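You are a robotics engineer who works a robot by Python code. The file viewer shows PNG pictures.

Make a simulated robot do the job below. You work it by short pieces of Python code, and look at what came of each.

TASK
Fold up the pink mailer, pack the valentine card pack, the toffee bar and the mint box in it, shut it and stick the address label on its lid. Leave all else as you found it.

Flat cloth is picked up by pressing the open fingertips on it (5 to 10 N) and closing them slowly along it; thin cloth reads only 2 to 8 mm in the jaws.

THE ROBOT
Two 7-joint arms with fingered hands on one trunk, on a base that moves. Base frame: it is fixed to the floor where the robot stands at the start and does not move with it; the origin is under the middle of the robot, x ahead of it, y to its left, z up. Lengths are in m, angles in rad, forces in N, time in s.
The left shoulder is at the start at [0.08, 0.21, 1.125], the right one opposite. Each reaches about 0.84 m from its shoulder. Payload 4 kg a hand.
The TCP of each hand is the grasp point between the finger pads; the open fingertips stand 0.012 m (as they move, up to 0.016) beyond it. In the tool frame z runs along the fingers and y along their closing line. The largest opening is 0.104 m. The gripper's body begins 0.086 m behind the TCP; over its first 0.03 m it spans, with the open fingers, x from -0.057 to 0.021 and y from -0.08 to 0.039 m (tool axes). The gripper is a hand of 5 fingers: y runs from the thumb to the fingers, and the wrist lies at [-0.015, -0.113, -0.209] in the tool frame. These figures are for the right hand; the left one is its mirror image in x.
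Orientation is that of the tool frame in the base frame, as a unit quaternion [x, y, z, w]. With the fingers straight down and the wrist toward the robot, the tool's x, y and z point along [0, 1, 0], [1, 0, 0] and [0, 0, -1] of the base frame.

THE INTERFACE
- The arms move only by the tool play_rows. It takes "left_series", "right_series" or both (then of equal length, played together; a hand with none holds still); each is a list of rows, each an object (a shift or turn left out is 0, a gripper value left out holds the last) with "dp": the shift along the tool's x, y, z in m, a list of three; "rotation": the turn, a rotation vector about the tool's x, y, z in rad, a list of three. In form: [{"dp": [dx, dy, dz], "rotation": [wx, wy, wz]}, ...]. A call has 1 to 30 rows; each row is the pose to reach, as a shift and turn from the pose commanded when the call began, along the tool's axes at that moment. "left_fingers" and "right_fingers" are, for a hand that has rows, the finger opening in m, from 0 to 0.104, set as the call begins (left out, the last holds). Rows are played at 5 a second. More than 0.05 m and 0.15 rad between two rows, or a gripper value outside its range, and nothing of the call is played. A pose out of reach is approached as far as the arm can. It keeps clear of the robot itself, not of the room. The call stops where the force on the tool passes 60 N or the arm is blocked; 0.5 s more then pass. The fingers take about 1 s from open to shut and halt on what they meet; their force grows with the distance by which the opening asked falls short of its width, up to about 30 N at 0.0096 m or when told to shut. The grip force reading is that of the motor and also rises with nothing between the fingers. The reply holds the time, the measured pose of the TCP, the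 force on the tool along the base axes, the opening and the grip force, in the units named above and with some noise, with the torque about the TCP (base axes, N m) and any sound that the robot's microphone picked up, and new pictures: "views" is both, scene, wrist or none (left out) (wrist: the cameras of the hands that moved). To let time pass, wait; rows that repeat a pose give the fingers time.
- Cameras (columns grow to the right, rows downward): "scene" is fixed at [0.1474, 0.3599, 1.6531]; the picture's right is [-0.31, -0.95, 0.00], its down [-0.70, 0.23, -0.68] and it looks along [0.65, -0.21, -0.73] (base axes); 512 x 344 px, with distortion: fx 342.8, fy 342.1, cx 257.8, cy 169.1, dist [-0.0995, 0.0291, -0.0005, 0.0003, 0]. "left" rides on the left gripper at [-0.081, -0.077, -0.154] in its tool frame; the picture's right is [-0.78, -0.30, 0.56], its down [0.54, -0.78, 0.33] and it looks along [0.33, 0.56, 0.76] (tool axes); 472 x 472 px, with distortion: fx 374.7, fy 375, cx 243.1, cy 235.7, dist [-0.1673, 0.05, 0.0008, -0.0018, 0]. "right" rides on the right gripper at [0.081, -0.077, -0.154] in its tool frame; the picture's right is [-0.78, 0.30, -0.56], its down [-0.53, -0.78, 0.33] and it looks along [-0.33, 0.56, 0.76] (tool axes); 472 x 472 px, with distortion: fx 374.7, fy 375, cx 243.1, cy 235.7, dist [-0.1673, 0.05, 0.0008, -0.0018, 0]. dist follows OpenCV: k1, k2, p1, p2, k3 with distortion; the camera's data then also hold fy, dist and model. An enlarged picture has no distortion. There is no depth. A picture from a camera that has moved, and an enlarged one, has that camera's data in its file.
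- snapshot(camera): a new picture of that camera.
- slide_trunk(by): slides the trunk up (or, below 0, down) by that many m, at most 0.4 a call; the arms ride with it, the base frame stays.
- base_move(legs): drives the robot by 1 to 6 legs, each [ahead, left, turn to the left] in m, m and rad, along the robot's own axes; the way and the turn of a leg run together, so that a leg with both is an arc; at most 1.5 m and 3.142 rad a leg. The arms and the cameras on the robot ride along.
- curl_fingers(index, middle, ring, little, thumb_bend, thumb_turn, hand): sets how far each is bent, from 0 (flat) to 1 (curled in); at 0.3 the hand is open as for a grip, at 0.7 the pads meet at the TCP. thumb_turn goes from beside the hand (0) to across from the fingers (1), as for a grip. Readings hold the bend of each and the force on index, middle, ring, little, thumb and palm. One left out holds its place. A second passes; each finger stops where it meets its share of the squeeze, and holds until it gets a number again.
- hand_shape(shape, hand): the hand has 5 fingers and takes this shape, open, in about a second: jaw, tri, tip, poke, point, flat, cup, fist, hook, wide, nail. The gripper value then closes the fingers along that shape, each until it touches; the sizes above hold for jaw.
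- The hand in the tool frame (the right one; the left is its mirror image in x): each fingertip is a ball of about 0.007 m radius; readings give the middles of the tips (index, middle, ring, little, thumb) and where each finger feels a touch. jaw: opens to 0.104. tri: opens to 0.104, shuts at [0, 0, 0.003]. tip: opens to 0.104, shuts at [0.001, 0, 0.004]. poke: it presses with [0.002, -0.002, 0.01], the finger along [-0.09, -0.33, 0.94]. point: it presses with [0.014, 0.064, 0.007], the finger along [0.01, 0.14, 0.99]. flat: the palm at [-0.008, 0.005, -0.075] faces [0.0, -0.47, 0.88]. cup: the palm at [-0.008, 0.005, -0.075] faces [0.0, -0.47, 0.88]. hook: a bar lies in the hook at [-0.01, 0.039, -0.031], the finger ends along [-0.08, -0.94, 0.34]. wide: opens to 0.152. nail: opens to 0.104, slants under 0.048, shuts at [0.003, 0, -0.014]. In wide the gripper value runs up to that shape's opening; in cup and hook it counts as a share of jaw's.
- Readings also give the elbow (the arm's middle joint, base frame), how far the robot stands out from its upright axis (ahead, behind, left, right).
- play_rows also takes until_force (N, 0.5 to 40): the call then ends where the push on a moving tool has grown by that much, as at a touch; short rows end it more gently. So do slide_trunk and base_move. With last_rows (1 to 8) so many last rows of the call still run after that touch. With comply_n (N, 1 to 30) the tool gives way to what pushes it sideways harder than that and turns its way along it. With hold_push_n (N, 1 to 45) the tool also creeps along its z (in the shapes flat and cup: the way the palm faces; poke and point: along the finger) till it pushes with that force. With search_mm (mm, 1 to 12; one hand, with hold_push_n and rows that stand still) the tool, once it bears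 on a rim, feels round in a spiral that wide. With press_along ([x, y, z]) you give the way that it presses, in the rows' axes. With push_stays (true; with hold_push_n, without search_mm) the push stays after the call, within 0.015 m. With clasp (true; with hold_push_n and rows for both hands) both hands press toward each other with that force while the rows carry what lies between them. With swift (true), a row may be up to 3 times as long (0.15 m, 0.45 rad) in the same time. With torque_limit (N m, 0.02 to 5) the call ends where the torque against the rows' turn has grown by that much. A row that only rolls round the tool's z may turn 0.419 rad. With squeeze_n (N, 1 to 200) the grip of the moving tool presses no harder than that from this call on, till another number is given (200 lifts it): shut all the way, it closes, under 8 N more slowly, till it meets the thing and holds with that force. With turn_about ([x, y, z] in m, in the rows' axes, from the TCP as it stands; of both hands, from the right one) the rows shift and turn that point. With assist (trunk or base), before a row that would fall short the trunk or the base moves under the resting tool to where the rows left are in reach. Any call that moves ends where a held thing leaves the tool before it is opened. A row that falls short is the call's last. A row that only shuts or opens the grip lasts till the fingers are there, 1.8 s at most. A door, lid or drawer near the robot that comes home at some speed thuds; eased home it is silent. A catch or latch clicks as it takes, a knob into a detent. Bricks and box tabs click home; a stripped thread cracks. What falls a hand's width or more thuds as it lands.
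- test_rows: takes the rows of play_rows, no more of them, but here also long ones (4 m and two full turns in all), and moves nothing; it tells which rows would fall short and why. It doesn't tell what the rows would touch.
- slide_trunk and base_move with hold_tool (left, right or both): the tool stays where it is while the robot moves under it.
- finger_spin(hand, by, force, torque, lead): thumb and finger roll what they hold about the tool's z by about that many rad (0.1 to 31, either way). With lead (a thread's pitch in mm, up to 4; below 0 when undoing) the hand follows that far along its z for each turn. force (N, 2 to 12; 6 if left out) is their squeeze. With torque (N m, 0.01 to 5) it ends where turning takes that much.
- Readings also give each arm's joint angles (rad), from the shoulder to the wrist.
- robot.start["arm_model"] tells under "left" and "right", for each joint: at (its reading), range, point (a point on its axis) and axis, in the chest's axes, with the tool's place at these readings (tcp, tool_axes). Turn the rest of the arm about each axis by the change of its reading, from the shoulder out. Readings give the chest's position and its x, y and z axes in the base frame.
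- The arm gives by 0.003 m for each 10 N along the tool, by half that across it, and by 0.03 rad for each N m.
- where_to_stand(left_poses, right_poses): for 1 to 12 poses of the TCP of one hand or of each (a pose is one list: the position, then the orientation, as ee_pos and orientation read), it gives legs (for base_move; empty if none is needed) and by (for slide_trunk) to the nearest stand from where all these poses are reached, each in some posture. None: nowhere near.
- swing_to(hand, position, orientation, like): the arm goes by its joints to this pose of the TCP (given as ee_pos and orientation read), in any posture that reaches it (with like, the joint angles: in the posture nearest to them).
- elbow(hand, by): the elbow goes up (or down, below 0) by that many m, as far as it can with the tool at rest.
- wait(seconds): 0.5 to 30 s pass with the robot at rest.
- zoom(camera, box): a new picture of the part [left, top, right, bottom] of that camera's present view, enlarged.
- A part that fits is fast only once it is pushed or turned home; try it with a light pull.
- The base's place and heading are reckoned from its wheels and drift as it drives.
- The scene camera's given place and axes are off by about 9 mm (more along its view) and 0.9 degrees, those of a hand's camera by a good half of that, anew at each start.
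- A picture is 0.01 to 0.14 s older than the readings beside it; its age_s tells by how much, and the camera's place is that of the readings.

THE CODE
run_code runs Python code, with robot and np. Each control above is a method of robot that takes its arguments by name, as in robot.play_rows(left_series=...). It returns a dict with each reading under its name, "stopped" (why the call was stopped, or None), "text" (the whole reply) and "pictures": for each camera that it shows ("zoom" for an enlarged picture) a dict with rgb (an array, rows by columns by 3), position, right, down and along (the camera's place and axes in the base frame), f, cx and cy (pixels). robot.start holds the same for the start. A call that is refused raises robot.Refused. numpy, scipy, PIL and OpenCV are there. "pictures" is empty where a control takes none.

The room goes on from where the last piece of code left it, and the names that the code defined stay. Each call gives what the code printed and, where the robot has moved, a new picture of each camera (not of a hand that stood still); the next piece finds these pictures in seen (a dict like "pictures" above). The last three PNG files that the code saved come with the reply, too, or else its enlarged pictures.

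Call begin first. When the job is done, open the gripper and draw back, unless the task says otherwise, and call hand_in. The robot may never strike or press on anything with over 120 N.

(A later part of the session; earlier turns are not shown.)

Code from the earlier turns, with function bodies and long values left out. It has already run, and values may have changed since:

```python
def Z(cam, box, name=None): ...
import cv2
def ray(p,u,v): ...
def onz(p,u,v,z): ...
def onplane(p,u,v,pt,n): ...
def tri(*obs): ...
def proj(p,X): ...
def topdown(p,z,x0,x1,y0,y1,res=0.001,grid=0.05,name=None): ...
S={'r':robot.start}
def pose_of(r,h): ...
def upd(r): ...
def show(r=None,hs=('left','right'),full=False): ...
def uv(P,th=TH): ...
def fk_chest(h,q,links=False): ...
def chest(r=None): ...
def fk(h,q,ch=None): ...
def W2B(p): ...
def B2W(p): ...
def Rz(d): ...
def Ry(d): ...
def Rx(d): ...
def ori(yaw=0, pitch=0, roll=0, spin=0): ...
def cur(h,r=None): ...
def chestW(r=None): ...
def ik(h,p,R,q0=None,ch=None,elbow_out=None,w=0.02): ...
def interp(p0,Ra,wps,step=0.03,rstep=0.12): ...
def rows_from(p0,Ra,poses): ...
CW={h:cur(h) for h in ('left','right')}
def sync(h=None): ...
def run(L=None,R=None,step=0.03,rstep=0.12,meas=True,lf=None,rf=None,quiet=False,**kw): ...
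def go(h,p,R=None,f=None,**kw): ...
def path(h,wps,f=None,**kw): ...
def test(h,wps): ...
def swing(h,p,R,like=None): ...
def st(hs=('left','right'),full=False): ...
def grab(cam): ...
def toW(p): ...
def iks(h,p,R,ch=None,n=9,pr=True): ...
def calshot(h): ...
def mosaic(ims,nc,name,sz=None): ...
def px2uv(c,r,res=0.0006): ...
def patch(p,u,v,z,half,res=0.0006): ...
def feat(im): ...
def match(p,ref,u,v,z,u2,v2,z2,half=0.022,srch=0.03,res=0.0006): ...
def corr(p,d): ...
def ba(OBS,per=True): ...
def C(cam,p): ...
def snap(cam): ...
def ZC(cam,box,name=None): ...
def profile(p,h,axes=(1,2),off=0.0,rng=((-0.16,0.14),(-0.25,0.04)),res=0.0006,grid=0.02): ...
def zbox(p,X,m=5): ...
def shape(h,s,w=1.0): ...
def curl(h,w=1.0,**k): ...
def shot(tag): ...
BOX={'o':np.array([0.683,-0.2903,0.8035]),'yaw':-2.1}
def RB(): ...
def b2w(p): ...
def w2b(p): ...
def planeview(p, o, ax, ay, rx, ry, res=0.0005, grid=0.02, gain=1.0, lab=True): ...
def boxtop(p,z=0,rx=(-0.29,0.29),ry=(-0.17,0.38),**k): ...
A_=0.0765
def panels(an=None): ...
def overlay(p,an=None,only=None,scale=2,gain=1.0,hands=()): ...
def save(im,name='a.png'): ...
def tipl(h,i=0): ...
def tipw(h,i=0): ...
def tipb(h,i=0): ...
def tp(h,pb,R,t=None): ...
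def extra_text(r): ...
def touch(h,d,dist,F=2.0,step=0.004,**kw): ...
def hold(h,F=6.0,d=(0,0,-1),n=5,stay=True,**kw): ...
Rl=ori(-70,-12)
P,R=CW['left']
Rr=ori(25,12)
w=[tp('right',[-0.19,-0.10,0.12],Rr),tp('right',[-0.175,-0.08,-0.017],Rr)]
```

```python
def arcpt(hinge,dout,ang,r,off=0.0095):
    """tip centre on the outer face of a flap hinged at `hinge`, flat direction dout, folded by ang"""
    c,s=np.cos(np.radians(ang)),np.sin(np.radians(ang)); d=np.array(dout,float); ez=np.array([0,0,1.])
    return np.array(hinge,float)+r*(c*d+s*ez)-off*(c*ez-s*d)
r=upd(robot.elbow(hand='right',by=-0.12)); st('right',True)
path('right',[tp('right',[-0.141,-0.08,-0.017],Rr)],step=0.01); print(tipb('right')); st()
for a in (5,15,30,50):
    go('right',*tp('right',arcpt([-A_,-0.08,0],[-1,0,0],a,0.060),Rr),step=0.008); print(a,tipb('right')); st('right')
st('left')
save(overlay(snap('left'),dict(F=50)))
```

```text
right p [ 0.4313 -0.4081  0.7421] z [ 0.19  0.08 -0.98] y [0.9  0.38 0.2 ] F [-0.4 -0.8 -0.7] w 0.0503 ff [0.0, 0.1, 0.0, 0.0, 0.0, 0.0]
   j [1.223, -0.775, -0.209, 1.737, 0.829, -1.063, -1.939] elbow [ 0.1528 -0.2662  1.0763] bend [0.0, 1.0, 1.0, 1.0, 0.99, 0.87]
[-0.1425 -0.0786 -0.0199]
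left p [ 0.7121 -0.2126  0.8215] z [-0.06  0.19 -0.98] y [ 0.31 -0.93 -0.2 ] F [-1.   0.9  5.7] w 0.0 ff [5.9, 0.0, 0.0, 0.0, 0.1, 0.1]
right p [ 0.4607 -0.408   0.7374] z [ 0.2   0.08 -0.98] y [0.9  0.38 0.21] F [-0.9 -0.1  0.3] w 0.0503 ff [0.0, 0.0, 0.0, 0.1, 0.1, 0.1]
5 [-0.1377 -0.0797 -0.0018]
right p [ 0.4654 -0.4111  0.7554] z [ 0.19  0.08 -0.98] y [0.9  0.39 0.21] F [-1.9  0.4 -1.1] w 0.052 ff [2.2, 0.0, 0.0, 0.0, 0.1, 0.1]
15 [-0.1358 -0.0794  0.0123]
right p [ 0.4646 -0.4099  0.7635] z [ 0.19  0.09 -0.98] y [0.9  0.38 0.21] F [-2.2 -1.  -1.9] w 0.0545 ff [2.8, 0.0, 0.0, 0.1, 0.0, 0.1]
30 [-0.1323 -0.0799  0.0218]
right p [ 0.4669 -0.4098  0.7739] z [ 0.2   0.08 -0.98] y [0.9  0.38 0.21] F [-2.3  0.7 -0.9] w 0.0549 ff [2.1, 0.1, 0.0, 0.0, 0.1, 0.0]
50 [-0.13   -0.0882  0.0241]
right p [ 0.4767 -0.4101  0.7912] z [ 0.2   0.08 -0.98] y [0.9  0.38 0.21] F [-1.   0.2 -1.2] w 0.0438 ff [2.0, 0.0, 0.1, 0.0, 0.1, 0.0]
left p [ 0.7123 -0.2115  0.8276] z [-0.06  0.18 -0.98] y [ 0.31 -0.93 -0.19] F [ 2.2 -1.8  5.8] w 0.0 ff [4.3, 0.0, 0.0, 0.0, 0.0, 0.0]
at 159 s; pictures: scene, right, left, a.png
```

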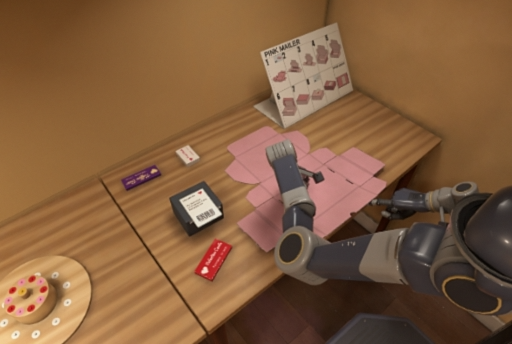

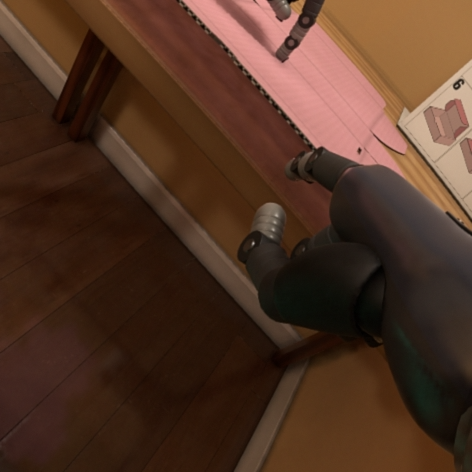

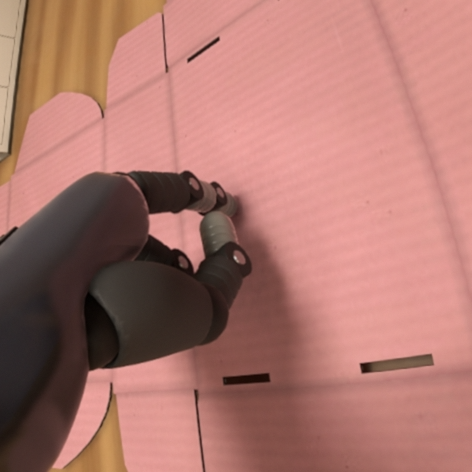

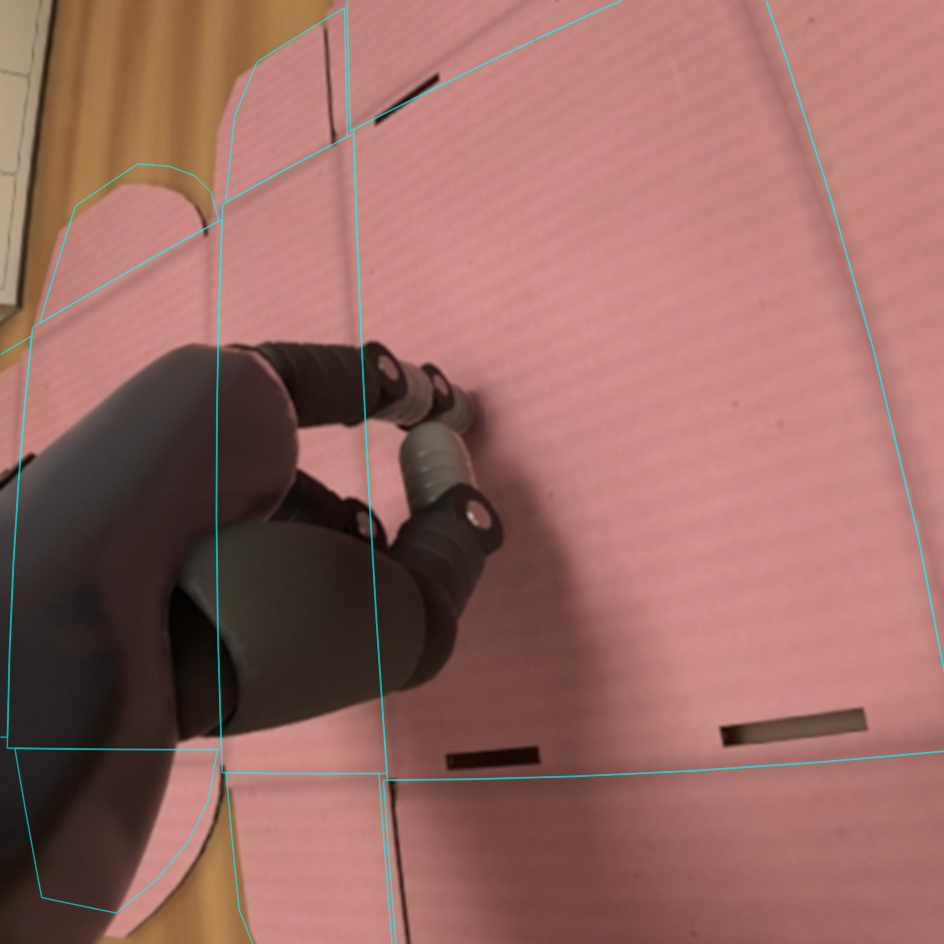

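```python
print(S['r']['text'])
z=ZC('scene',[220,120,410,265]); save(overlay(z),'a.png'); save(overlay(snap('right'),gain=1.5),'b.png')
```

```text
t: 159.1
left_ee_pos: [0.7417, 0.0449, 0.8276]
left_orientation: [0.94, 0.329, -0.032, -0.089]
left_wrist_force: [2.7, -0.9, 5.8]
left_still pressing with: 6
left_moment: [-0.3, -0.16, 0.11]
left_width: 0.0
left_grasp_force: 0.0
left_shape: point
left_bend: [0.28, 1.0, 1.0, 1.0, 0.99, 0.87]
left_finger forces: [4.3, 0.0, 0.0, 0.0, 0.0, 0.0]
left_fingertips: [[-0.0143, 0.0628, -0.0002], [0.0097, -0.0073, -0.0568], [0.0248, -0.0089, -0.0625], [0.0374, -0.0099, -0.0664], [-0.0179, 0.0304, -0.0272]]
left_touch: [[-0.0186, 0.068, 0.0051], -, -, -, -]
left_joint angles: [0.265, 0.895, -1.115, 0.887, 1.115, -1.112, -0.824]
left_elbow: [0.4129, 0.1743, 1.0804]
right_ee_pos: [0.5882, -0.2223, 0.7912]
right_orientation: [0.398, 0.911, 0.096, 0.044]
right_wrist_force: [-1.0, -0.2, -1.2]
right_moment: [-0.12, 0.02, 0.09]
right_width: 0.0438
right_grasp_force: 1.2
right_shape: fingers
right_bend: [0.09, 1.0, 1.0, 1.0, 0.99, 0.87]
right_finger forces: [2.0, 0.0, 0.1, 0.0, 0.1, 0.0]
right_fingertips: [[0.006, 0.0875, -0.0169], [-0.0104, -0.0066, -0.058], [-0.0253, -0.0094, -0.0627], [-0.0373, -0.0099, -0.0673], [0.0177, 0.0316, -0.027]]
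right_touch: [[0.0058, 0.0832, -0.0391], -, -, -, -]
right_joint angles: [1.276, -0.77, -0.391, 1.883, 0.663, -1.091, -1.712]
right_elbow: [0.2402, -0.1919, 1.0714]
right joints allow a turn about the tool's z of: [1.047, -4.887]
trunk travel left (down, up): [-0.651, 0.189]
robot x, y, heading: [0.2347, -0.1958, 0.343]
stands out: [0.632, 0.27, 0.364, 0.297]
chest position: [0.2354, -0.1943, 1.2747]
chest axes: [[0.9419, 0.336, -0.0018], [-0.336, 0.9419, -0.0005], [0.0015, 0.001, 1.0]]
at 159 s; pictures: a.png, b.png
```

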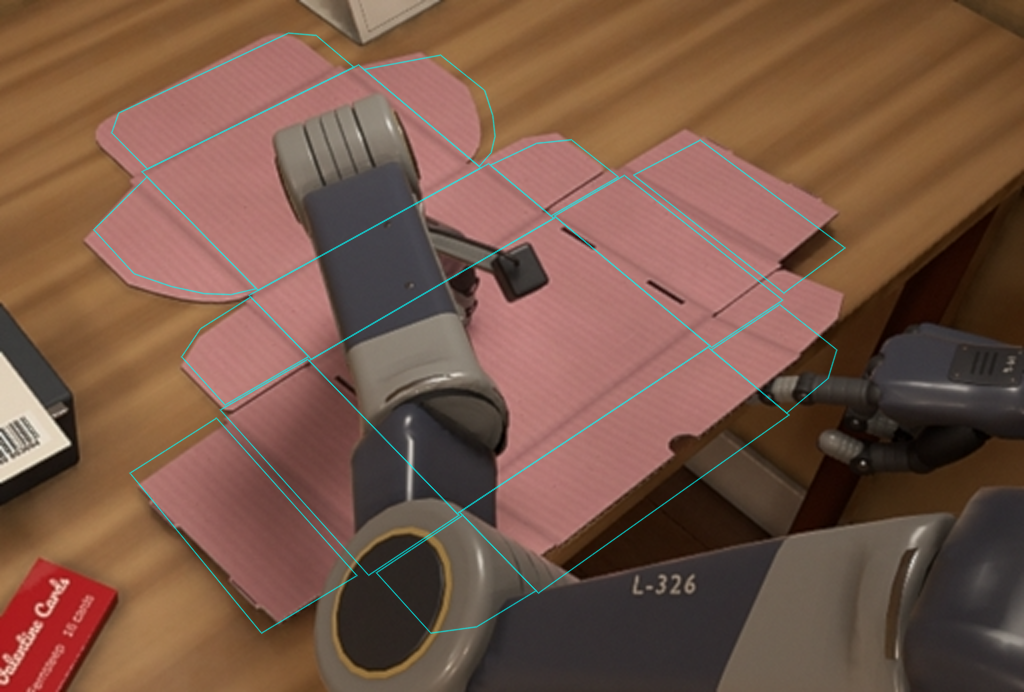

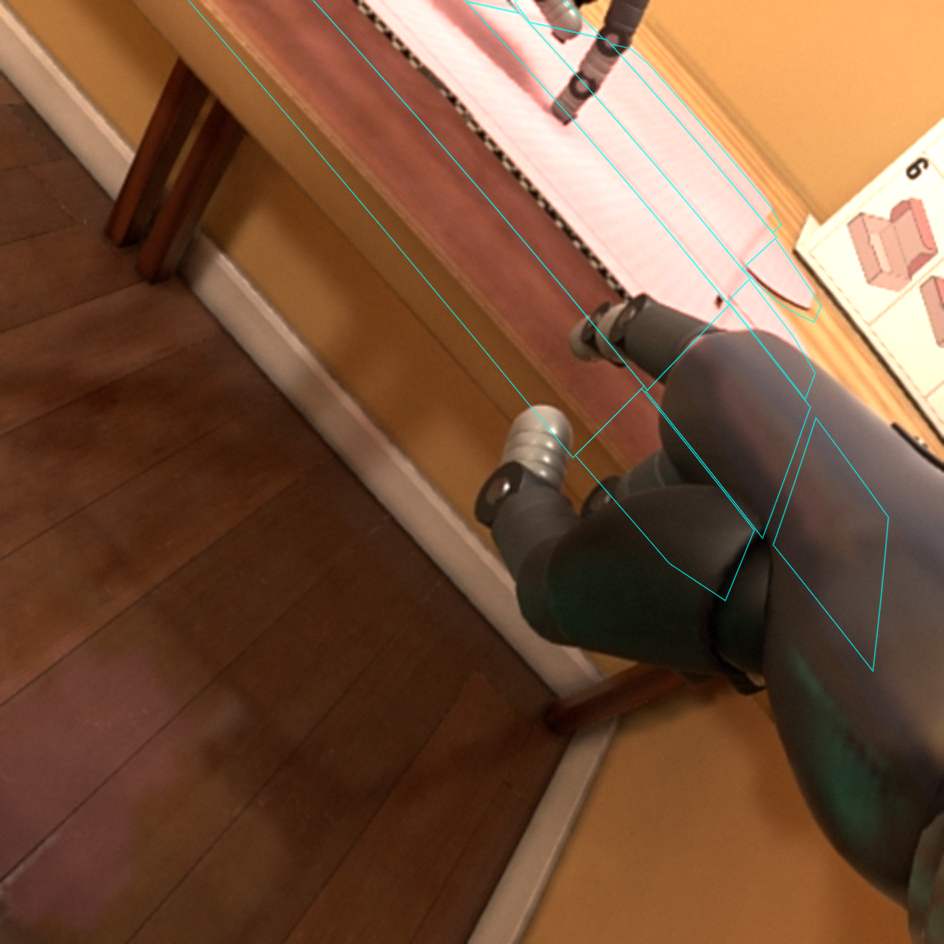

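```python
tr=np.array([0.0118,0.096,-0.0251])
path('right',[tp('right',[-0.135,-0.08,0.0],Rr,tr),tp('right',[-0.145,-0.08,-0.017],Rr,tr),tp('right',[-0.19,-0.08,-0.017],Rr,tr)],step=0.008); st()
P,R=cur('left'); go('left',P+[0,0,0.05],R,step=0.01)
go('left',*tp('left',[-0.02,0.2,0.16],ori(-60,0)))
pl=snap('left'); pr=snap('right'); save(overlay(pl),'a.png'); save(overlay(pr,gain=1.3),'b.png')
```

```text
left p [ 0.7124 -0.2107  0.8221] z [-0.07  0.19 -0.98] y [ 0.31 -0.93 -0.2 ] F [-0.   2.2  6.4] w 0.0 ff [6.8, 0.0, 0.0, 0.1, 0.1, 0.1]
right p [ 0.4141 -0.4087  0.7427] z [ 0.19  0.08 -0.98] y [0.9  0.37 0.21] F [-0.7 -0.6 -0.1] w 0.0499 ff [0.1, 0.1, 0.0, 0.1, 0.0, 0.0]
at 167 s; pictures: scene, right, left, a.png, b.png
```

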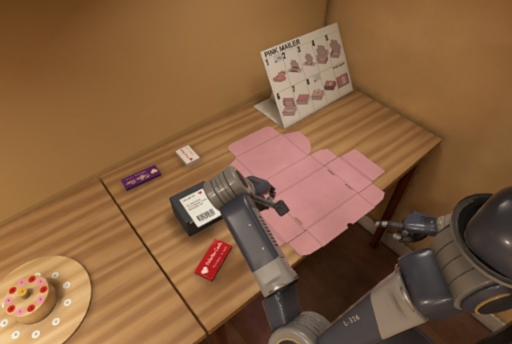

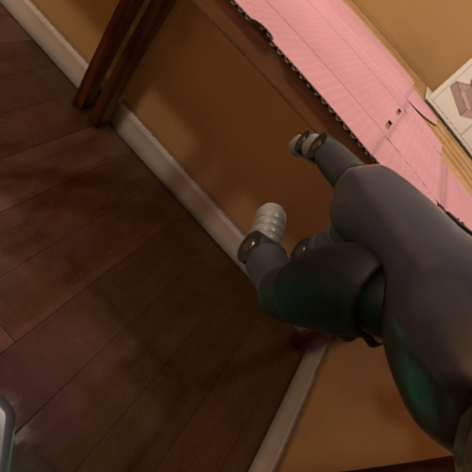

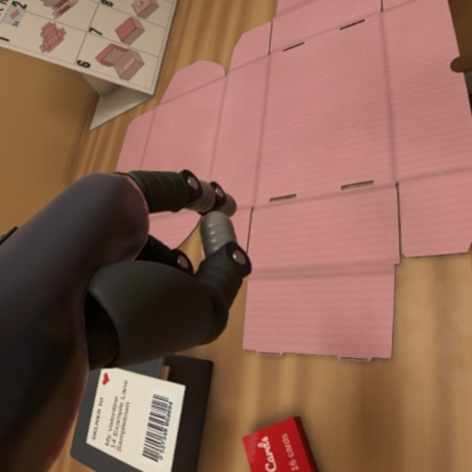

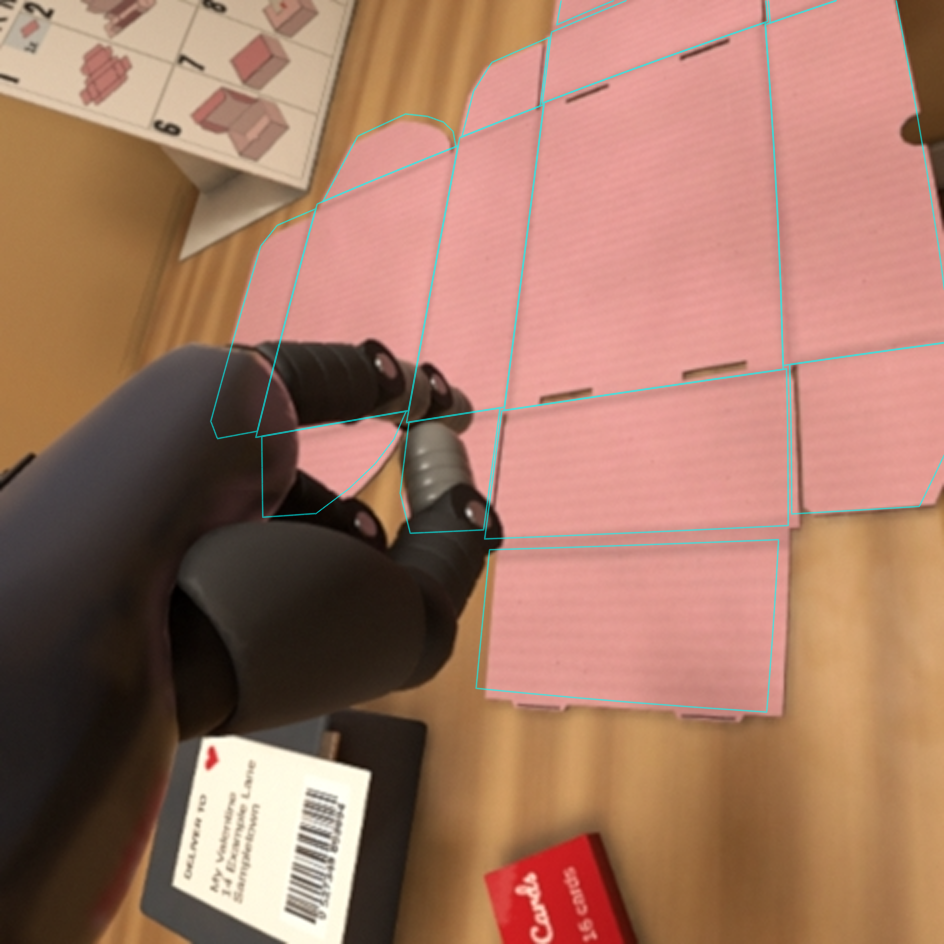

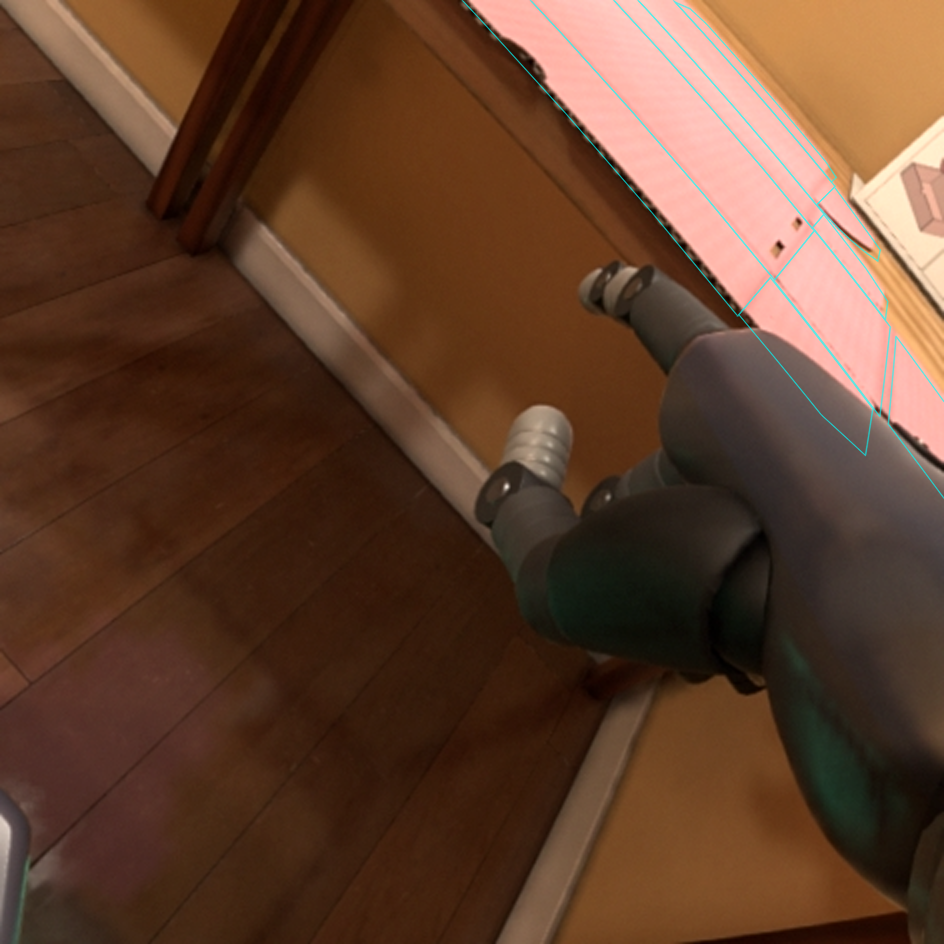

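```python
SLOTS={'LB':(0.0405,0.1107),'LF':(-0.0405,0.1107),'RB':(0.0405,-0.1107),'RF':(-0.0405,-0.1107)}
def find_slots(p,srch=0.012,thr=0.55):
    res=0.0005; out={}
    T=np.zeros((84,36),np.float32); T[11:73,14:22]=1; T=cv2.GaussianBlur(T,(0,0),1.5)
    for k,(x,y) in SLOTS.items():
        hx=0.021+srch; hy=0.009+srch
        im=planeview(p,b2w([x,y,0]),-RB()[:,1],RB()[:,0],(-hy+res/2,hy),(-hx,hx-res/2),res=res,grid=0).astype(np.float32)
        f=-(im[...,2]+im[...,0]*0.3)
        m=cv2.matchTemplate(f,T,cv2.TM_CCOEFF_NORMED); _,s,_,(c,r)=cv2.minMaxLoc(m)
        if s>thr and im.min()>0: out[k]=(b2w([x-(r-(m.shape[0]-1)/2)*res,y-(c-(m.shape[1]-1)/2)*res,0]),s)
    return out
def fit2d(pairs,apply=True):
    Pb=np.array([a[:2] for a,b in pairs]); Pw=np.array([b[:2] for a,b in pairs])
    a=Pb-Pb.mean(0); b=Pw-Pw.mean(0); th=np.arctan2((a[:,0]*b[:,1]-a[:,1]*b[:,0]).sum(),(a*b).sum())
    R=Rz(np.degrees(th))[:2,:2]; o=Pw.mean(0)-R@Pb.mean(0); e=np.linalg.norm(Pb@R.T+o-Pw,axis=1)
    print('box o',o,'yaw %.2f'%np.degrees(th),'res mm',(e*1000).round(1))
    if apply: BOX['o'][:2]=o; BOX['yaw']=np.degrees(th)
def fit_slots(*ps,**k):
    pairs=[]
    for p in ps:
        f=find_slots(p,**k); print({k:round(v[1],2) for k,v in f.items()}); pairs+=[(np.array(SLOTS[k]),v[0]) for k,v in f.items()]
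    if len(pairs)>=2: fit2d(pairs)
BOX['o'][2]=0.803
fit_slots(pl)
save(overlay(pl))
go('right',*tp('right',[-0.2,-0.12,0.15],ori(10,10)))
shape('right','flat',1.0); shape('left','jaw',1.0)
tm=tipl('right',1); print(tm)
for pb,o in (([-0.14,-0.06,-0.016],ori(0,3)),([-0.085,-0.06,0.055],ori(0,0)),([-0.03,-0.06,0.045],ori(0,-10))):
    _=iks('right',*tp('right',pb,o,tm),n=6); print()
_=iks('left',*tp('left',[-0.02,0.0,0.012],ori(-90,0),[0,0,0]),n=4)
```

```text
{'LB': 0.94, 'LF': 0.91, 'RB': 0.96, 'RF': 0.97}
box o [ 0.6826 -0.2873] yaw -0.84 res mm [0.6 0.9 0.9 0.6]
right hand out of reach, approached as far as the arm can: row 6 (row 6: the arm would meet the robot's body; short by 0.015 m and 0.017 rad)
[-0.0108  0.1038 -0.0148]
[-1.19 -0.44  0.11  1.79 -0.65 -1.1   1.34] elbow [ 0.17 -0.61  1.01] margin 0.67
[-0.79 -0.44 -0.12  1.79 -0.71 -0.99  1.18] elbow [ 0.13 -0.58  1.01] margin 0.71
[-0.33 -0.49 -0.36  1.79 -0.76 -0.85  0.99] elbow [ 0.08 -0.53  1.02] margin 0.66
[ 0.15 -0.62 -0.55  1.79 -0.77 -0.66  0.69] elbow [ 0.04 -0.46  1.04] margin 0.54
[ 0.77 -0.9  -0.59  1.79 -0.39 -0.36 -0.19] elbow [ 0.05 -0.31  1.1 ] margin 0.25
[ 0.75  0.71 -2.55  1.79 -0.28 -1.41  1.96] elbow [ 0.38 -0.63  1.06] margin 0.02

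[-1.2  -0.3   0.38  1.97 -0.39 -1.27  0.91] elbow [ 0.19 -0.57  1.  ] margin 0.6
[-0.8  -0.27  0.07  1.97 -0.43 -1.23  0.8 ] elbow [ 0.16 -0.54  0.99] margin 0.6
[-0.34 -0.29 -0.29  1.97 -0.47 -1.17  0.67] elbow [ 0.14 -0.51  1.  ] margin 0.6
[ 0.1  -0.35 -0.61  1.97 -0.51 -1.1   0.53] elbow [ 0.11 -0.47  1.  ] margin 0.6
[ 0.42 -0.46 -0.79  1.97 -0.54 -1.02  0.36] elbow [ 0.09 -0.43  1.02] margin 0.6
[ 1.28  0.47 -2.34  1.97 -0.26 -1.37  1.19] elbow [ 0.26 -0.62  1.02] margin 0.22

[-1.36  0.04  0.9   1.81 -0.24 -1.42  0.45] elbow [ 0.22 -0.47  0.98] margin 0.51
[-0.83  0.03  0.35  1.81 -0.23 -1.42  0.47] elbow [ 0.22 -0.48  0.98] margin 0.59
[-0.32  0.03 -0.17  1.81 -0.22 -1.43  0.49] elbow [ 0.22 -0.48  0.98] margin 0.58
[ 0.18  0.03 -0.69  1.81 -0.21 -1.43  0.5 ] elbow [ 0.22 -0.49  0.98] margin 0.58
[ 0.72  0.08 -1.26  1.81 -0.17 -1.44  0.56] elbow [ 0.23 -0.5   0.98] margin 0.57
[ 0.87  0.35 -1.63  1.81  0.01 -1.46  0.83] elbow [ 0.28 -0.57  1.  ] margin 0.55

[-0.68  0.79  1.03  0.87 -0.02 -1.47 -1.72] elbow [ 0.38 -0.2   1.06] margin 0.54
[-0.36  0.64  0.22  0.87  0.52 -1.4  -1.46] elbow [ 0.38 -0.12  1.03] margin 0.6
[ 0.03  0.69 -0.62  0.87  1.   -1.24 -1.28] elbow [ 0.41 -0.04  1.04] margin 0.77
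[ 0.21  0.84 -1.17  0.87  1.39 -1.06 -1.2 ] elbow [0.44 0.01 1.07] margin 0.84
at 172 s; pictures: scene, right, left, a.png
```

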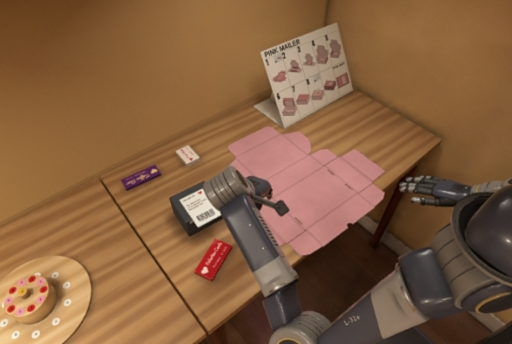

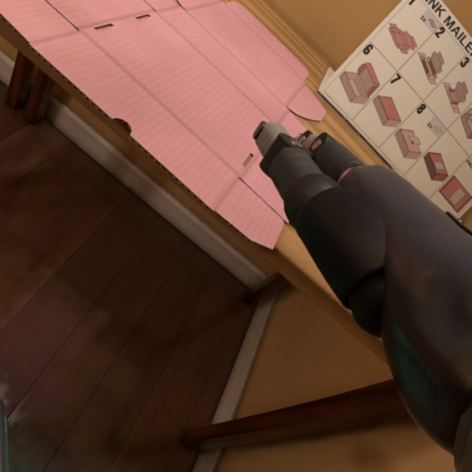

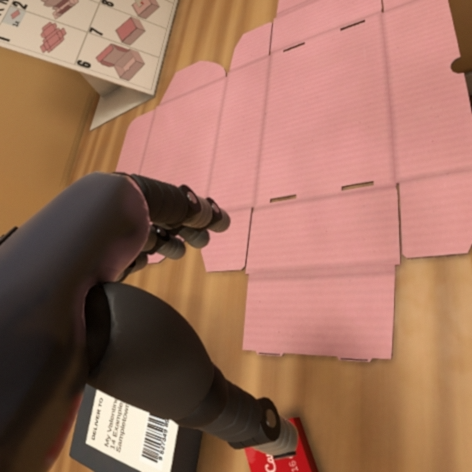

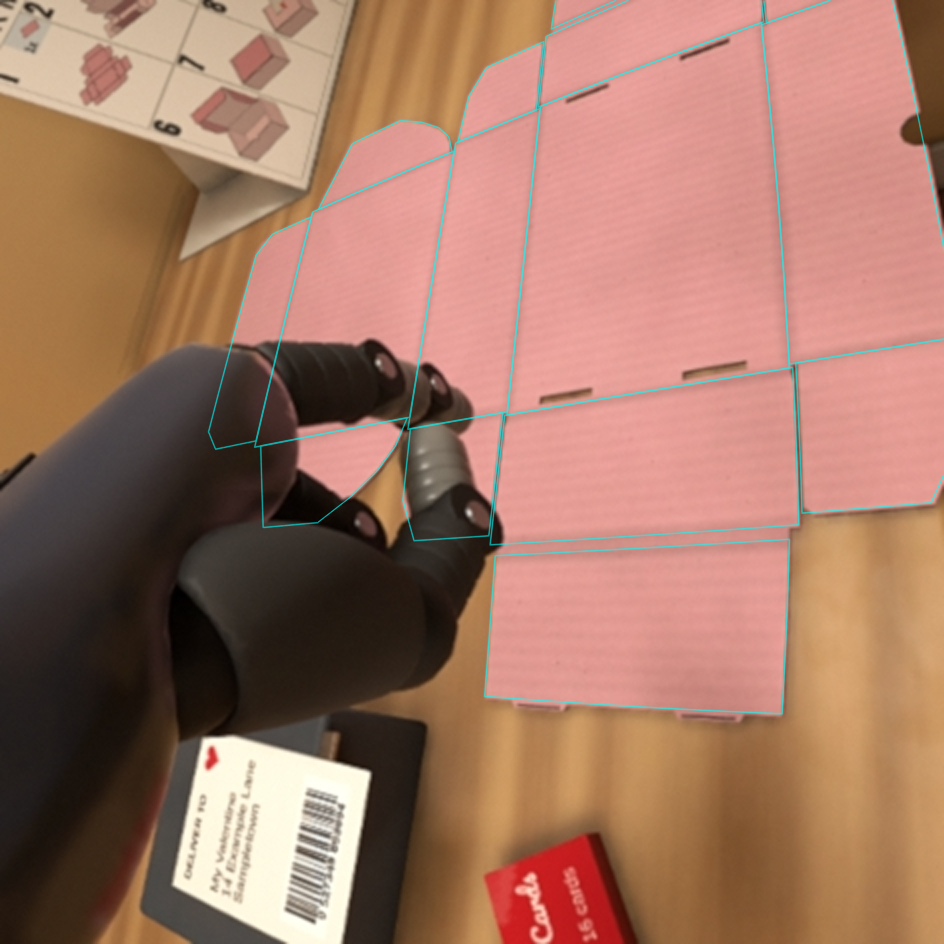

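```python
st('right',True)
go('right',[0.5,-0.5,1.0],ori(0,0))
q,e1,e2=ik('right',np.array([0.47,-0.45,0.95]),ori(0,0),q0=[-0.6,-0.2,0.0,2.0,-0.4,-1.3,0.7]); print(q,e1,e2)
swing('right',[0.47,-0.45,0.95],ori(0,0),like=q); st('right',True)
Rl=ori(-90,0)
go('left',*tp('left',[-0.022,0.015,0.10],Rl,[0,0,0]))
go('left',*tp('left',[-0.022,0.015,0.022],Rl,[0,0,0]))
touch('left',[0,0,-1],0.02,F=4,quiet=True); hold('left',12,n=8); st('left',True); print([tipb('left',i) for i in range(5)])
```

```text
right p [ 0.3933 -0.4289  0.8976] z [ 0.17  0.04 -0.98] y [0.97 0.18 0.18] F [-0.  -0.3  0. ] w 0.096 ff [0.0, 0.1, 0.0, 0.1, 0.0, 0.0]
   j [1.25, -1.15, -0.089, 2.347, 0.806, -1.185, -1.726] elbow [ 0.1412 -0.2046  1.1735] bend [0.01, 0.01, 0.0, 0.0, 0.7, 0.0]
[-0.4985 -0.42    0.3176  2.4296 -0.018  -1.3982  0.2395] 6.201336821327996e-08 4.631308966470284e-07
right p [ 0.4697 -0.4501  0.9491] z [-0.  0. -1.] y [ 1. -0. -0.] F [-0.3  0.  -0.2] w 0.096 ff [0.1, 0.0, 0.0, 0.0, 0.0, 0.0]
   j [-0.49, -0.429, 0.316, 2.435, -0.012, -1.395, 0.236] elbow [ 0.1028 -0.5344  1.0111] bend [0.01, 0.01, 0.0, 0.0, 0.7, 0.0]
None 
left p [ 0.6626 -0.2724  0.8126] z [ 0.   -0.03 -1.  ] y [-0.02 -1.    0.02] F [-1.1  2.9 11.4] w 0.0951 ff [0.0, 11.3, 0.1, 0.0, 0.8, 0.0]
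   j [0.236, 0.784, -1.07, 0.902, 1.321, -1.11, -1.257] elbow [0.4282 0.0103 1.0582] bend [0.31, 0.3, 0.3, 0.33, 0.34, 0.97]
[array([-0.0266, -0.0444,  0.008 ]), array([-0.0087, -0.0444,  0.0066]), array([ 0.0063, -0.045 ,  0.0117]), array([ 0.0207, -0.0392,  0.0291]), array([-0.0194,  0.0749,  0.0069])]
at 187 s; pictures: scene, right, left
```

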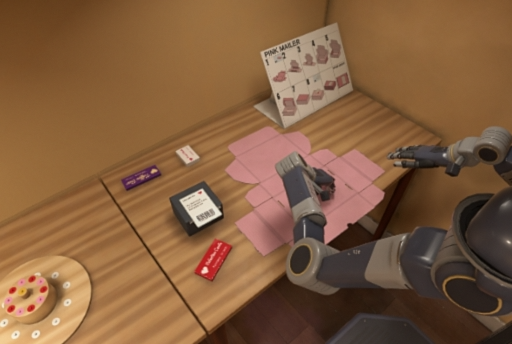

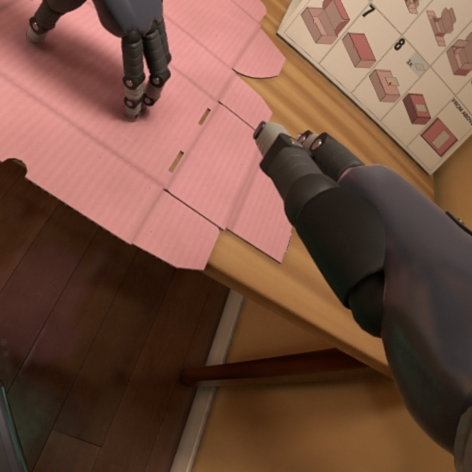

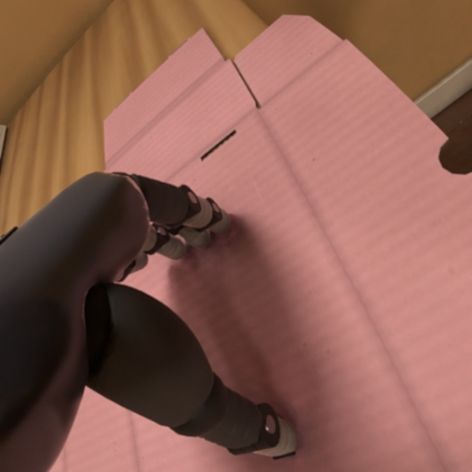

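```python
tm=tipl('right',1); print(tm)
Yp=-0.045
w=[tp('right',[-0.175,Yp-0.02,0.06],ori(5,10),tm),tp('right',[-0.17,Yp,-0.016],ori(5,12),tm)]
print(test('right',w)); path('right',w); st('right',True)
path('right',[tp('right',[-0.139,Yp,-0.016],ori(5,12),tm)],step=0.01); print(tipb('right',1))
for a in (8,20,35,50,65,80):
    go('right',*tp('right',arcpt([-A_,Yp,0],[-1,0,0],a,0.060),ori(5,12),tm),step=0.006,meas=False); print(a,tipb('right',1),tipb('left',1)); st('right')
    if tipb('left',1)[2]>0.012: break
st('left')
save(overlay(snap('left'),dict(F=a)))
```

```text
[-0.0108  0.1038 -0.0148]
every row is in reach
right fingertips at the last pose, as now bent (base frame): [[0.576, -0.119, 0.794], [0.594, -0.136, 0.786], [0.596, -0.159, 0.794], [0.584, -0.189, 0.801], [0.525, -0.111, 0.808]]
right p [ 0.4133 -0.3277  0.7502] z [ 0.21  0.02 -0.98] y [0.98 0.07 0.21] F [0.4 0.7 0.6] w 0.096 ff [0.0, 0.0, 0.1, 0.0, 0.1, 0.0]
   j [-0.332, -0.623, -0.389, 1.698, -1.208, -0.623, 1.346] elbow [ 0.0507 -0.5387  1.0434] bend [0.01, 0.01, 0.0, 0.0, 0.7, 0.0]
[-0.1387 -0.0459 -0.0166]
8 [-0.1371 -0.045  -0.0041] [-0.0087 -0.0445  0.0071]
right p [ 0.4457 -0.3269  0.7634] z [ 0.2   0.01 -0.98] y [0.98 0.07 0.2 ] F [-0.9  0.3 -3.1] w 0.096 ff [0.0, 0.1, 2.7, 0.0, 0.0, 0.0]
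20 [-0.1366 -0.044   0.0088] [-0.0099 -0.0459  0.0071]
right p [ 0.446  -0.3257  0.777 ] z [ 0.2   0.01 -0.98] y [0.98 0.07 0.2 ] F [-1.8 -0.4 -4.2] w 0.096 ff [0.1, 0.1, 4.2, 0.0, 0.0, 0.0]
35 [-0.1303 -0.0443  0.024 ] [-0.0098 -0.047   0.0084]
right p [ 0.4522 -0.326   0.7925] z [ 0.19  0.01 -0.98] y [0.98 0.07 0.19] F [-0.9  0.1 -5. ] w 0.096 ff [0.0, 0.0, 4.3, 0.1, 0.0, 0.0]
50 [-0.1247 -0.0456  0.0357] [-0.0091 -0.0459  0.0084]
right p [ 0.4596 -0.3268  0.8053] z [ 0.19  0.01 -0.98] y [0.98 0.07 0.19] F [-1.9 -0.7 -4.3] w 0.096 ff [0.0, 0.7, 4.0, 0.1, 0.0, 0.0]
65 [-0.1116 -0.0446  0.0565] [-0.0091 -0.0462  0.0078]
right p [ 0.4716 -0.3275  0.8185] z [ 0.2   0.01 -0.98] y [0.98 0.07 0.2 ] F [-4.2  0.2 -2.3] w 0.096 ff [0.0, 4.0, 0.0, 0.0, 0.0, 0.1]
80 [-0.0978 -0.0441  0.0593] [-0.009  -0.0465  0.008 ]
right p [ 0.4858 -0.3264  0.8246] z [ 0.2   0.01 -0.98] y [0.98 0.08 0.2 ] F [-3.7 -0.2 -1.8] w 0.096 ff [0.0, 3.7, 0.1, 0.0, 0.0, 0.1]
left p [ 0.6627 -0.2739  0.8135] z [ 0.01 -0.02 -1.  ] y [-0.02 -1.    0.02] F [ 1.5 -0.1 10.9] w 0.0912 ff [0.1, 10.4, 0.0, 0.0, 1.2, 0.1]
at 201 s; pictures: scene, right, left, a.png
```

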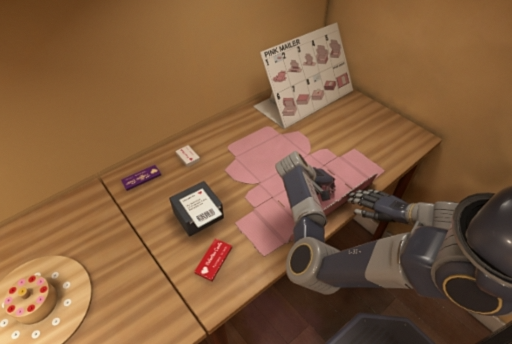

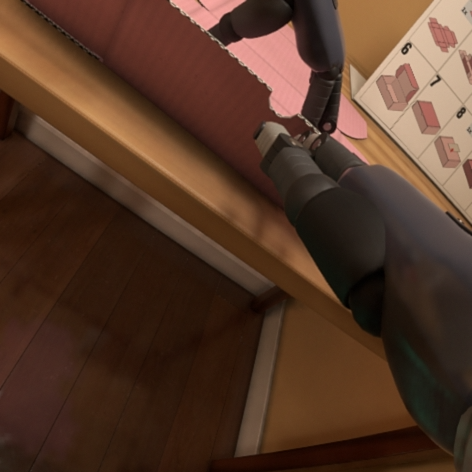

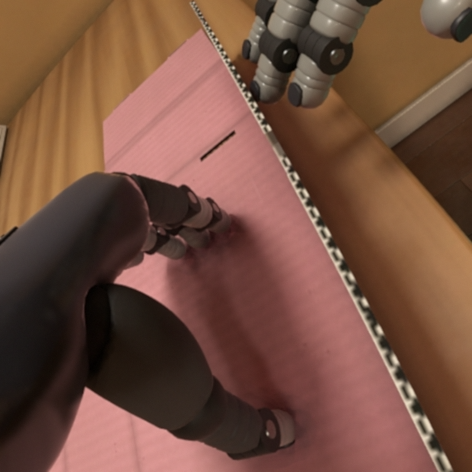

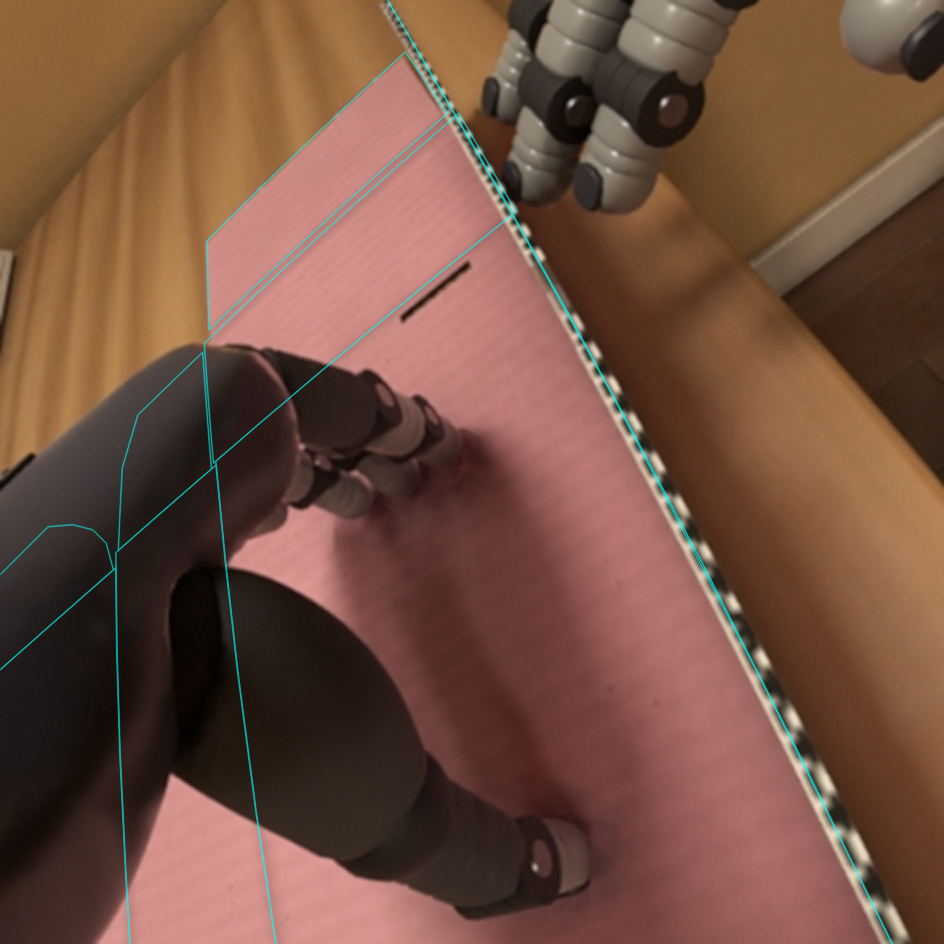

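```python
for a in (92,104,118):
    go('right',*tp('right',arcpt([-A_,Yp,0],[-1,0,0],a,0.057,0.0105),ori(5,10),tm),step=0.005,meas=False); print(a,tipb('right',1),tipb('left',1)); st('right')
p1=snap('left'); upd(robot.wait(seconds=2)); st()
path('right',[tp('right',arcpt([-A_,Yp,0],[-1,0,0],a,0.057,0.0105),ori(5,10),tm) for a in (100,80)]+[tp('right',[-0.16,Yp,0.06],ori(5,10),tm)],step=0.008,meas=False)
p2=snap('left')
def ang_from(p,u,v,key,vi=(1,2),an=None,rng=(-20,200)):
    """angle of crease `key` at which edge vi of its panel passes through the pixel"""
    out=[]
    for a in np.arange(rng[0],rng[1],0.5):
        P=panels({**(an or {}),key:a})[key][0]; W=b2w(np.linspace(P[vi[0]],P[vi[1]],200)); 
        ok=((W-p['position'])@p['along'])>0.03
        out.append((np.linalg.norm(proj(p,W[ok])-[u,v],axis=1).min() if ok.any() else 1e9,a))
    out=np.array(out); i=[j for j in range(1,len(out)-1) if out[j,0]<=out[j-1,0] and out[j,0]<out[j+1,0] and out[j,0]<4]
    return [(out[j,1],round(out[j,0],1)) for j in i]
mosaic([overlay(p1,dict(F=118),scale=1.6),overlay(p2,dict(F=80),scale=1.6)],2,'a.png')
```

```text
92 [-0.0814 -0.0436  0.0672] [-0.0102 -0.046   0.0084]
right p [ 0.4967 -0.3267  0.8288] z [ 0.18  0.01 -0.98] y [0.98 0.07 0.18] F [-3.  -0.6  0.9] w 0.096 ff [0.0, 3.1, 0.0, 0.1, 0.0, 0.0]
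104 [-0.0711 -0.0434  0.0654] [-0.0095 -0.045   0.0083]
right p [ 0.5086 -0.3274  0.8301] z [ 0.18  0.01 -0.98] y [0.98 0.07 0.18] F [-2.5  0.6  1.8] w 0.096 ff [0.0, 3.0, 0.1, 0.0, 0.0, 0.0]
118 [-0.0569 -0.0445  0.0602] [-0.0098 -0.0455  0.008 ]
right p [ 0.5237 -0.3285  0.8257] z [ 0.18  0.01 -0.98] y [0.98 0.08 0.18] F [-3.1  1.   0.4] w 0.096 ff [0.0, 2.8, 0.0, 0.0, 0.0, 0.1]
left p [ 0.6627 -0.2733  0.8135] z [ 0.   -0.02 -1.  ] y [-0.02 -1.    0.02] F [ 1.4 -0.4 12.1] w 0.0909 ff [0.0, 10.1, 0.0, 0.1, 1.5, 0.0]
right p [ 0.5237 -0.3285  0.8261] z [ 0.18  0.01 -0.98] y [0.98 0.08 0.18] F [-2.6  1.6  2.1] w 0.096 ff [0.1, 2.2, 0.0, 0.0, 0.0, 0.0]
at 213 s; pictures: scene, right, a.png
```

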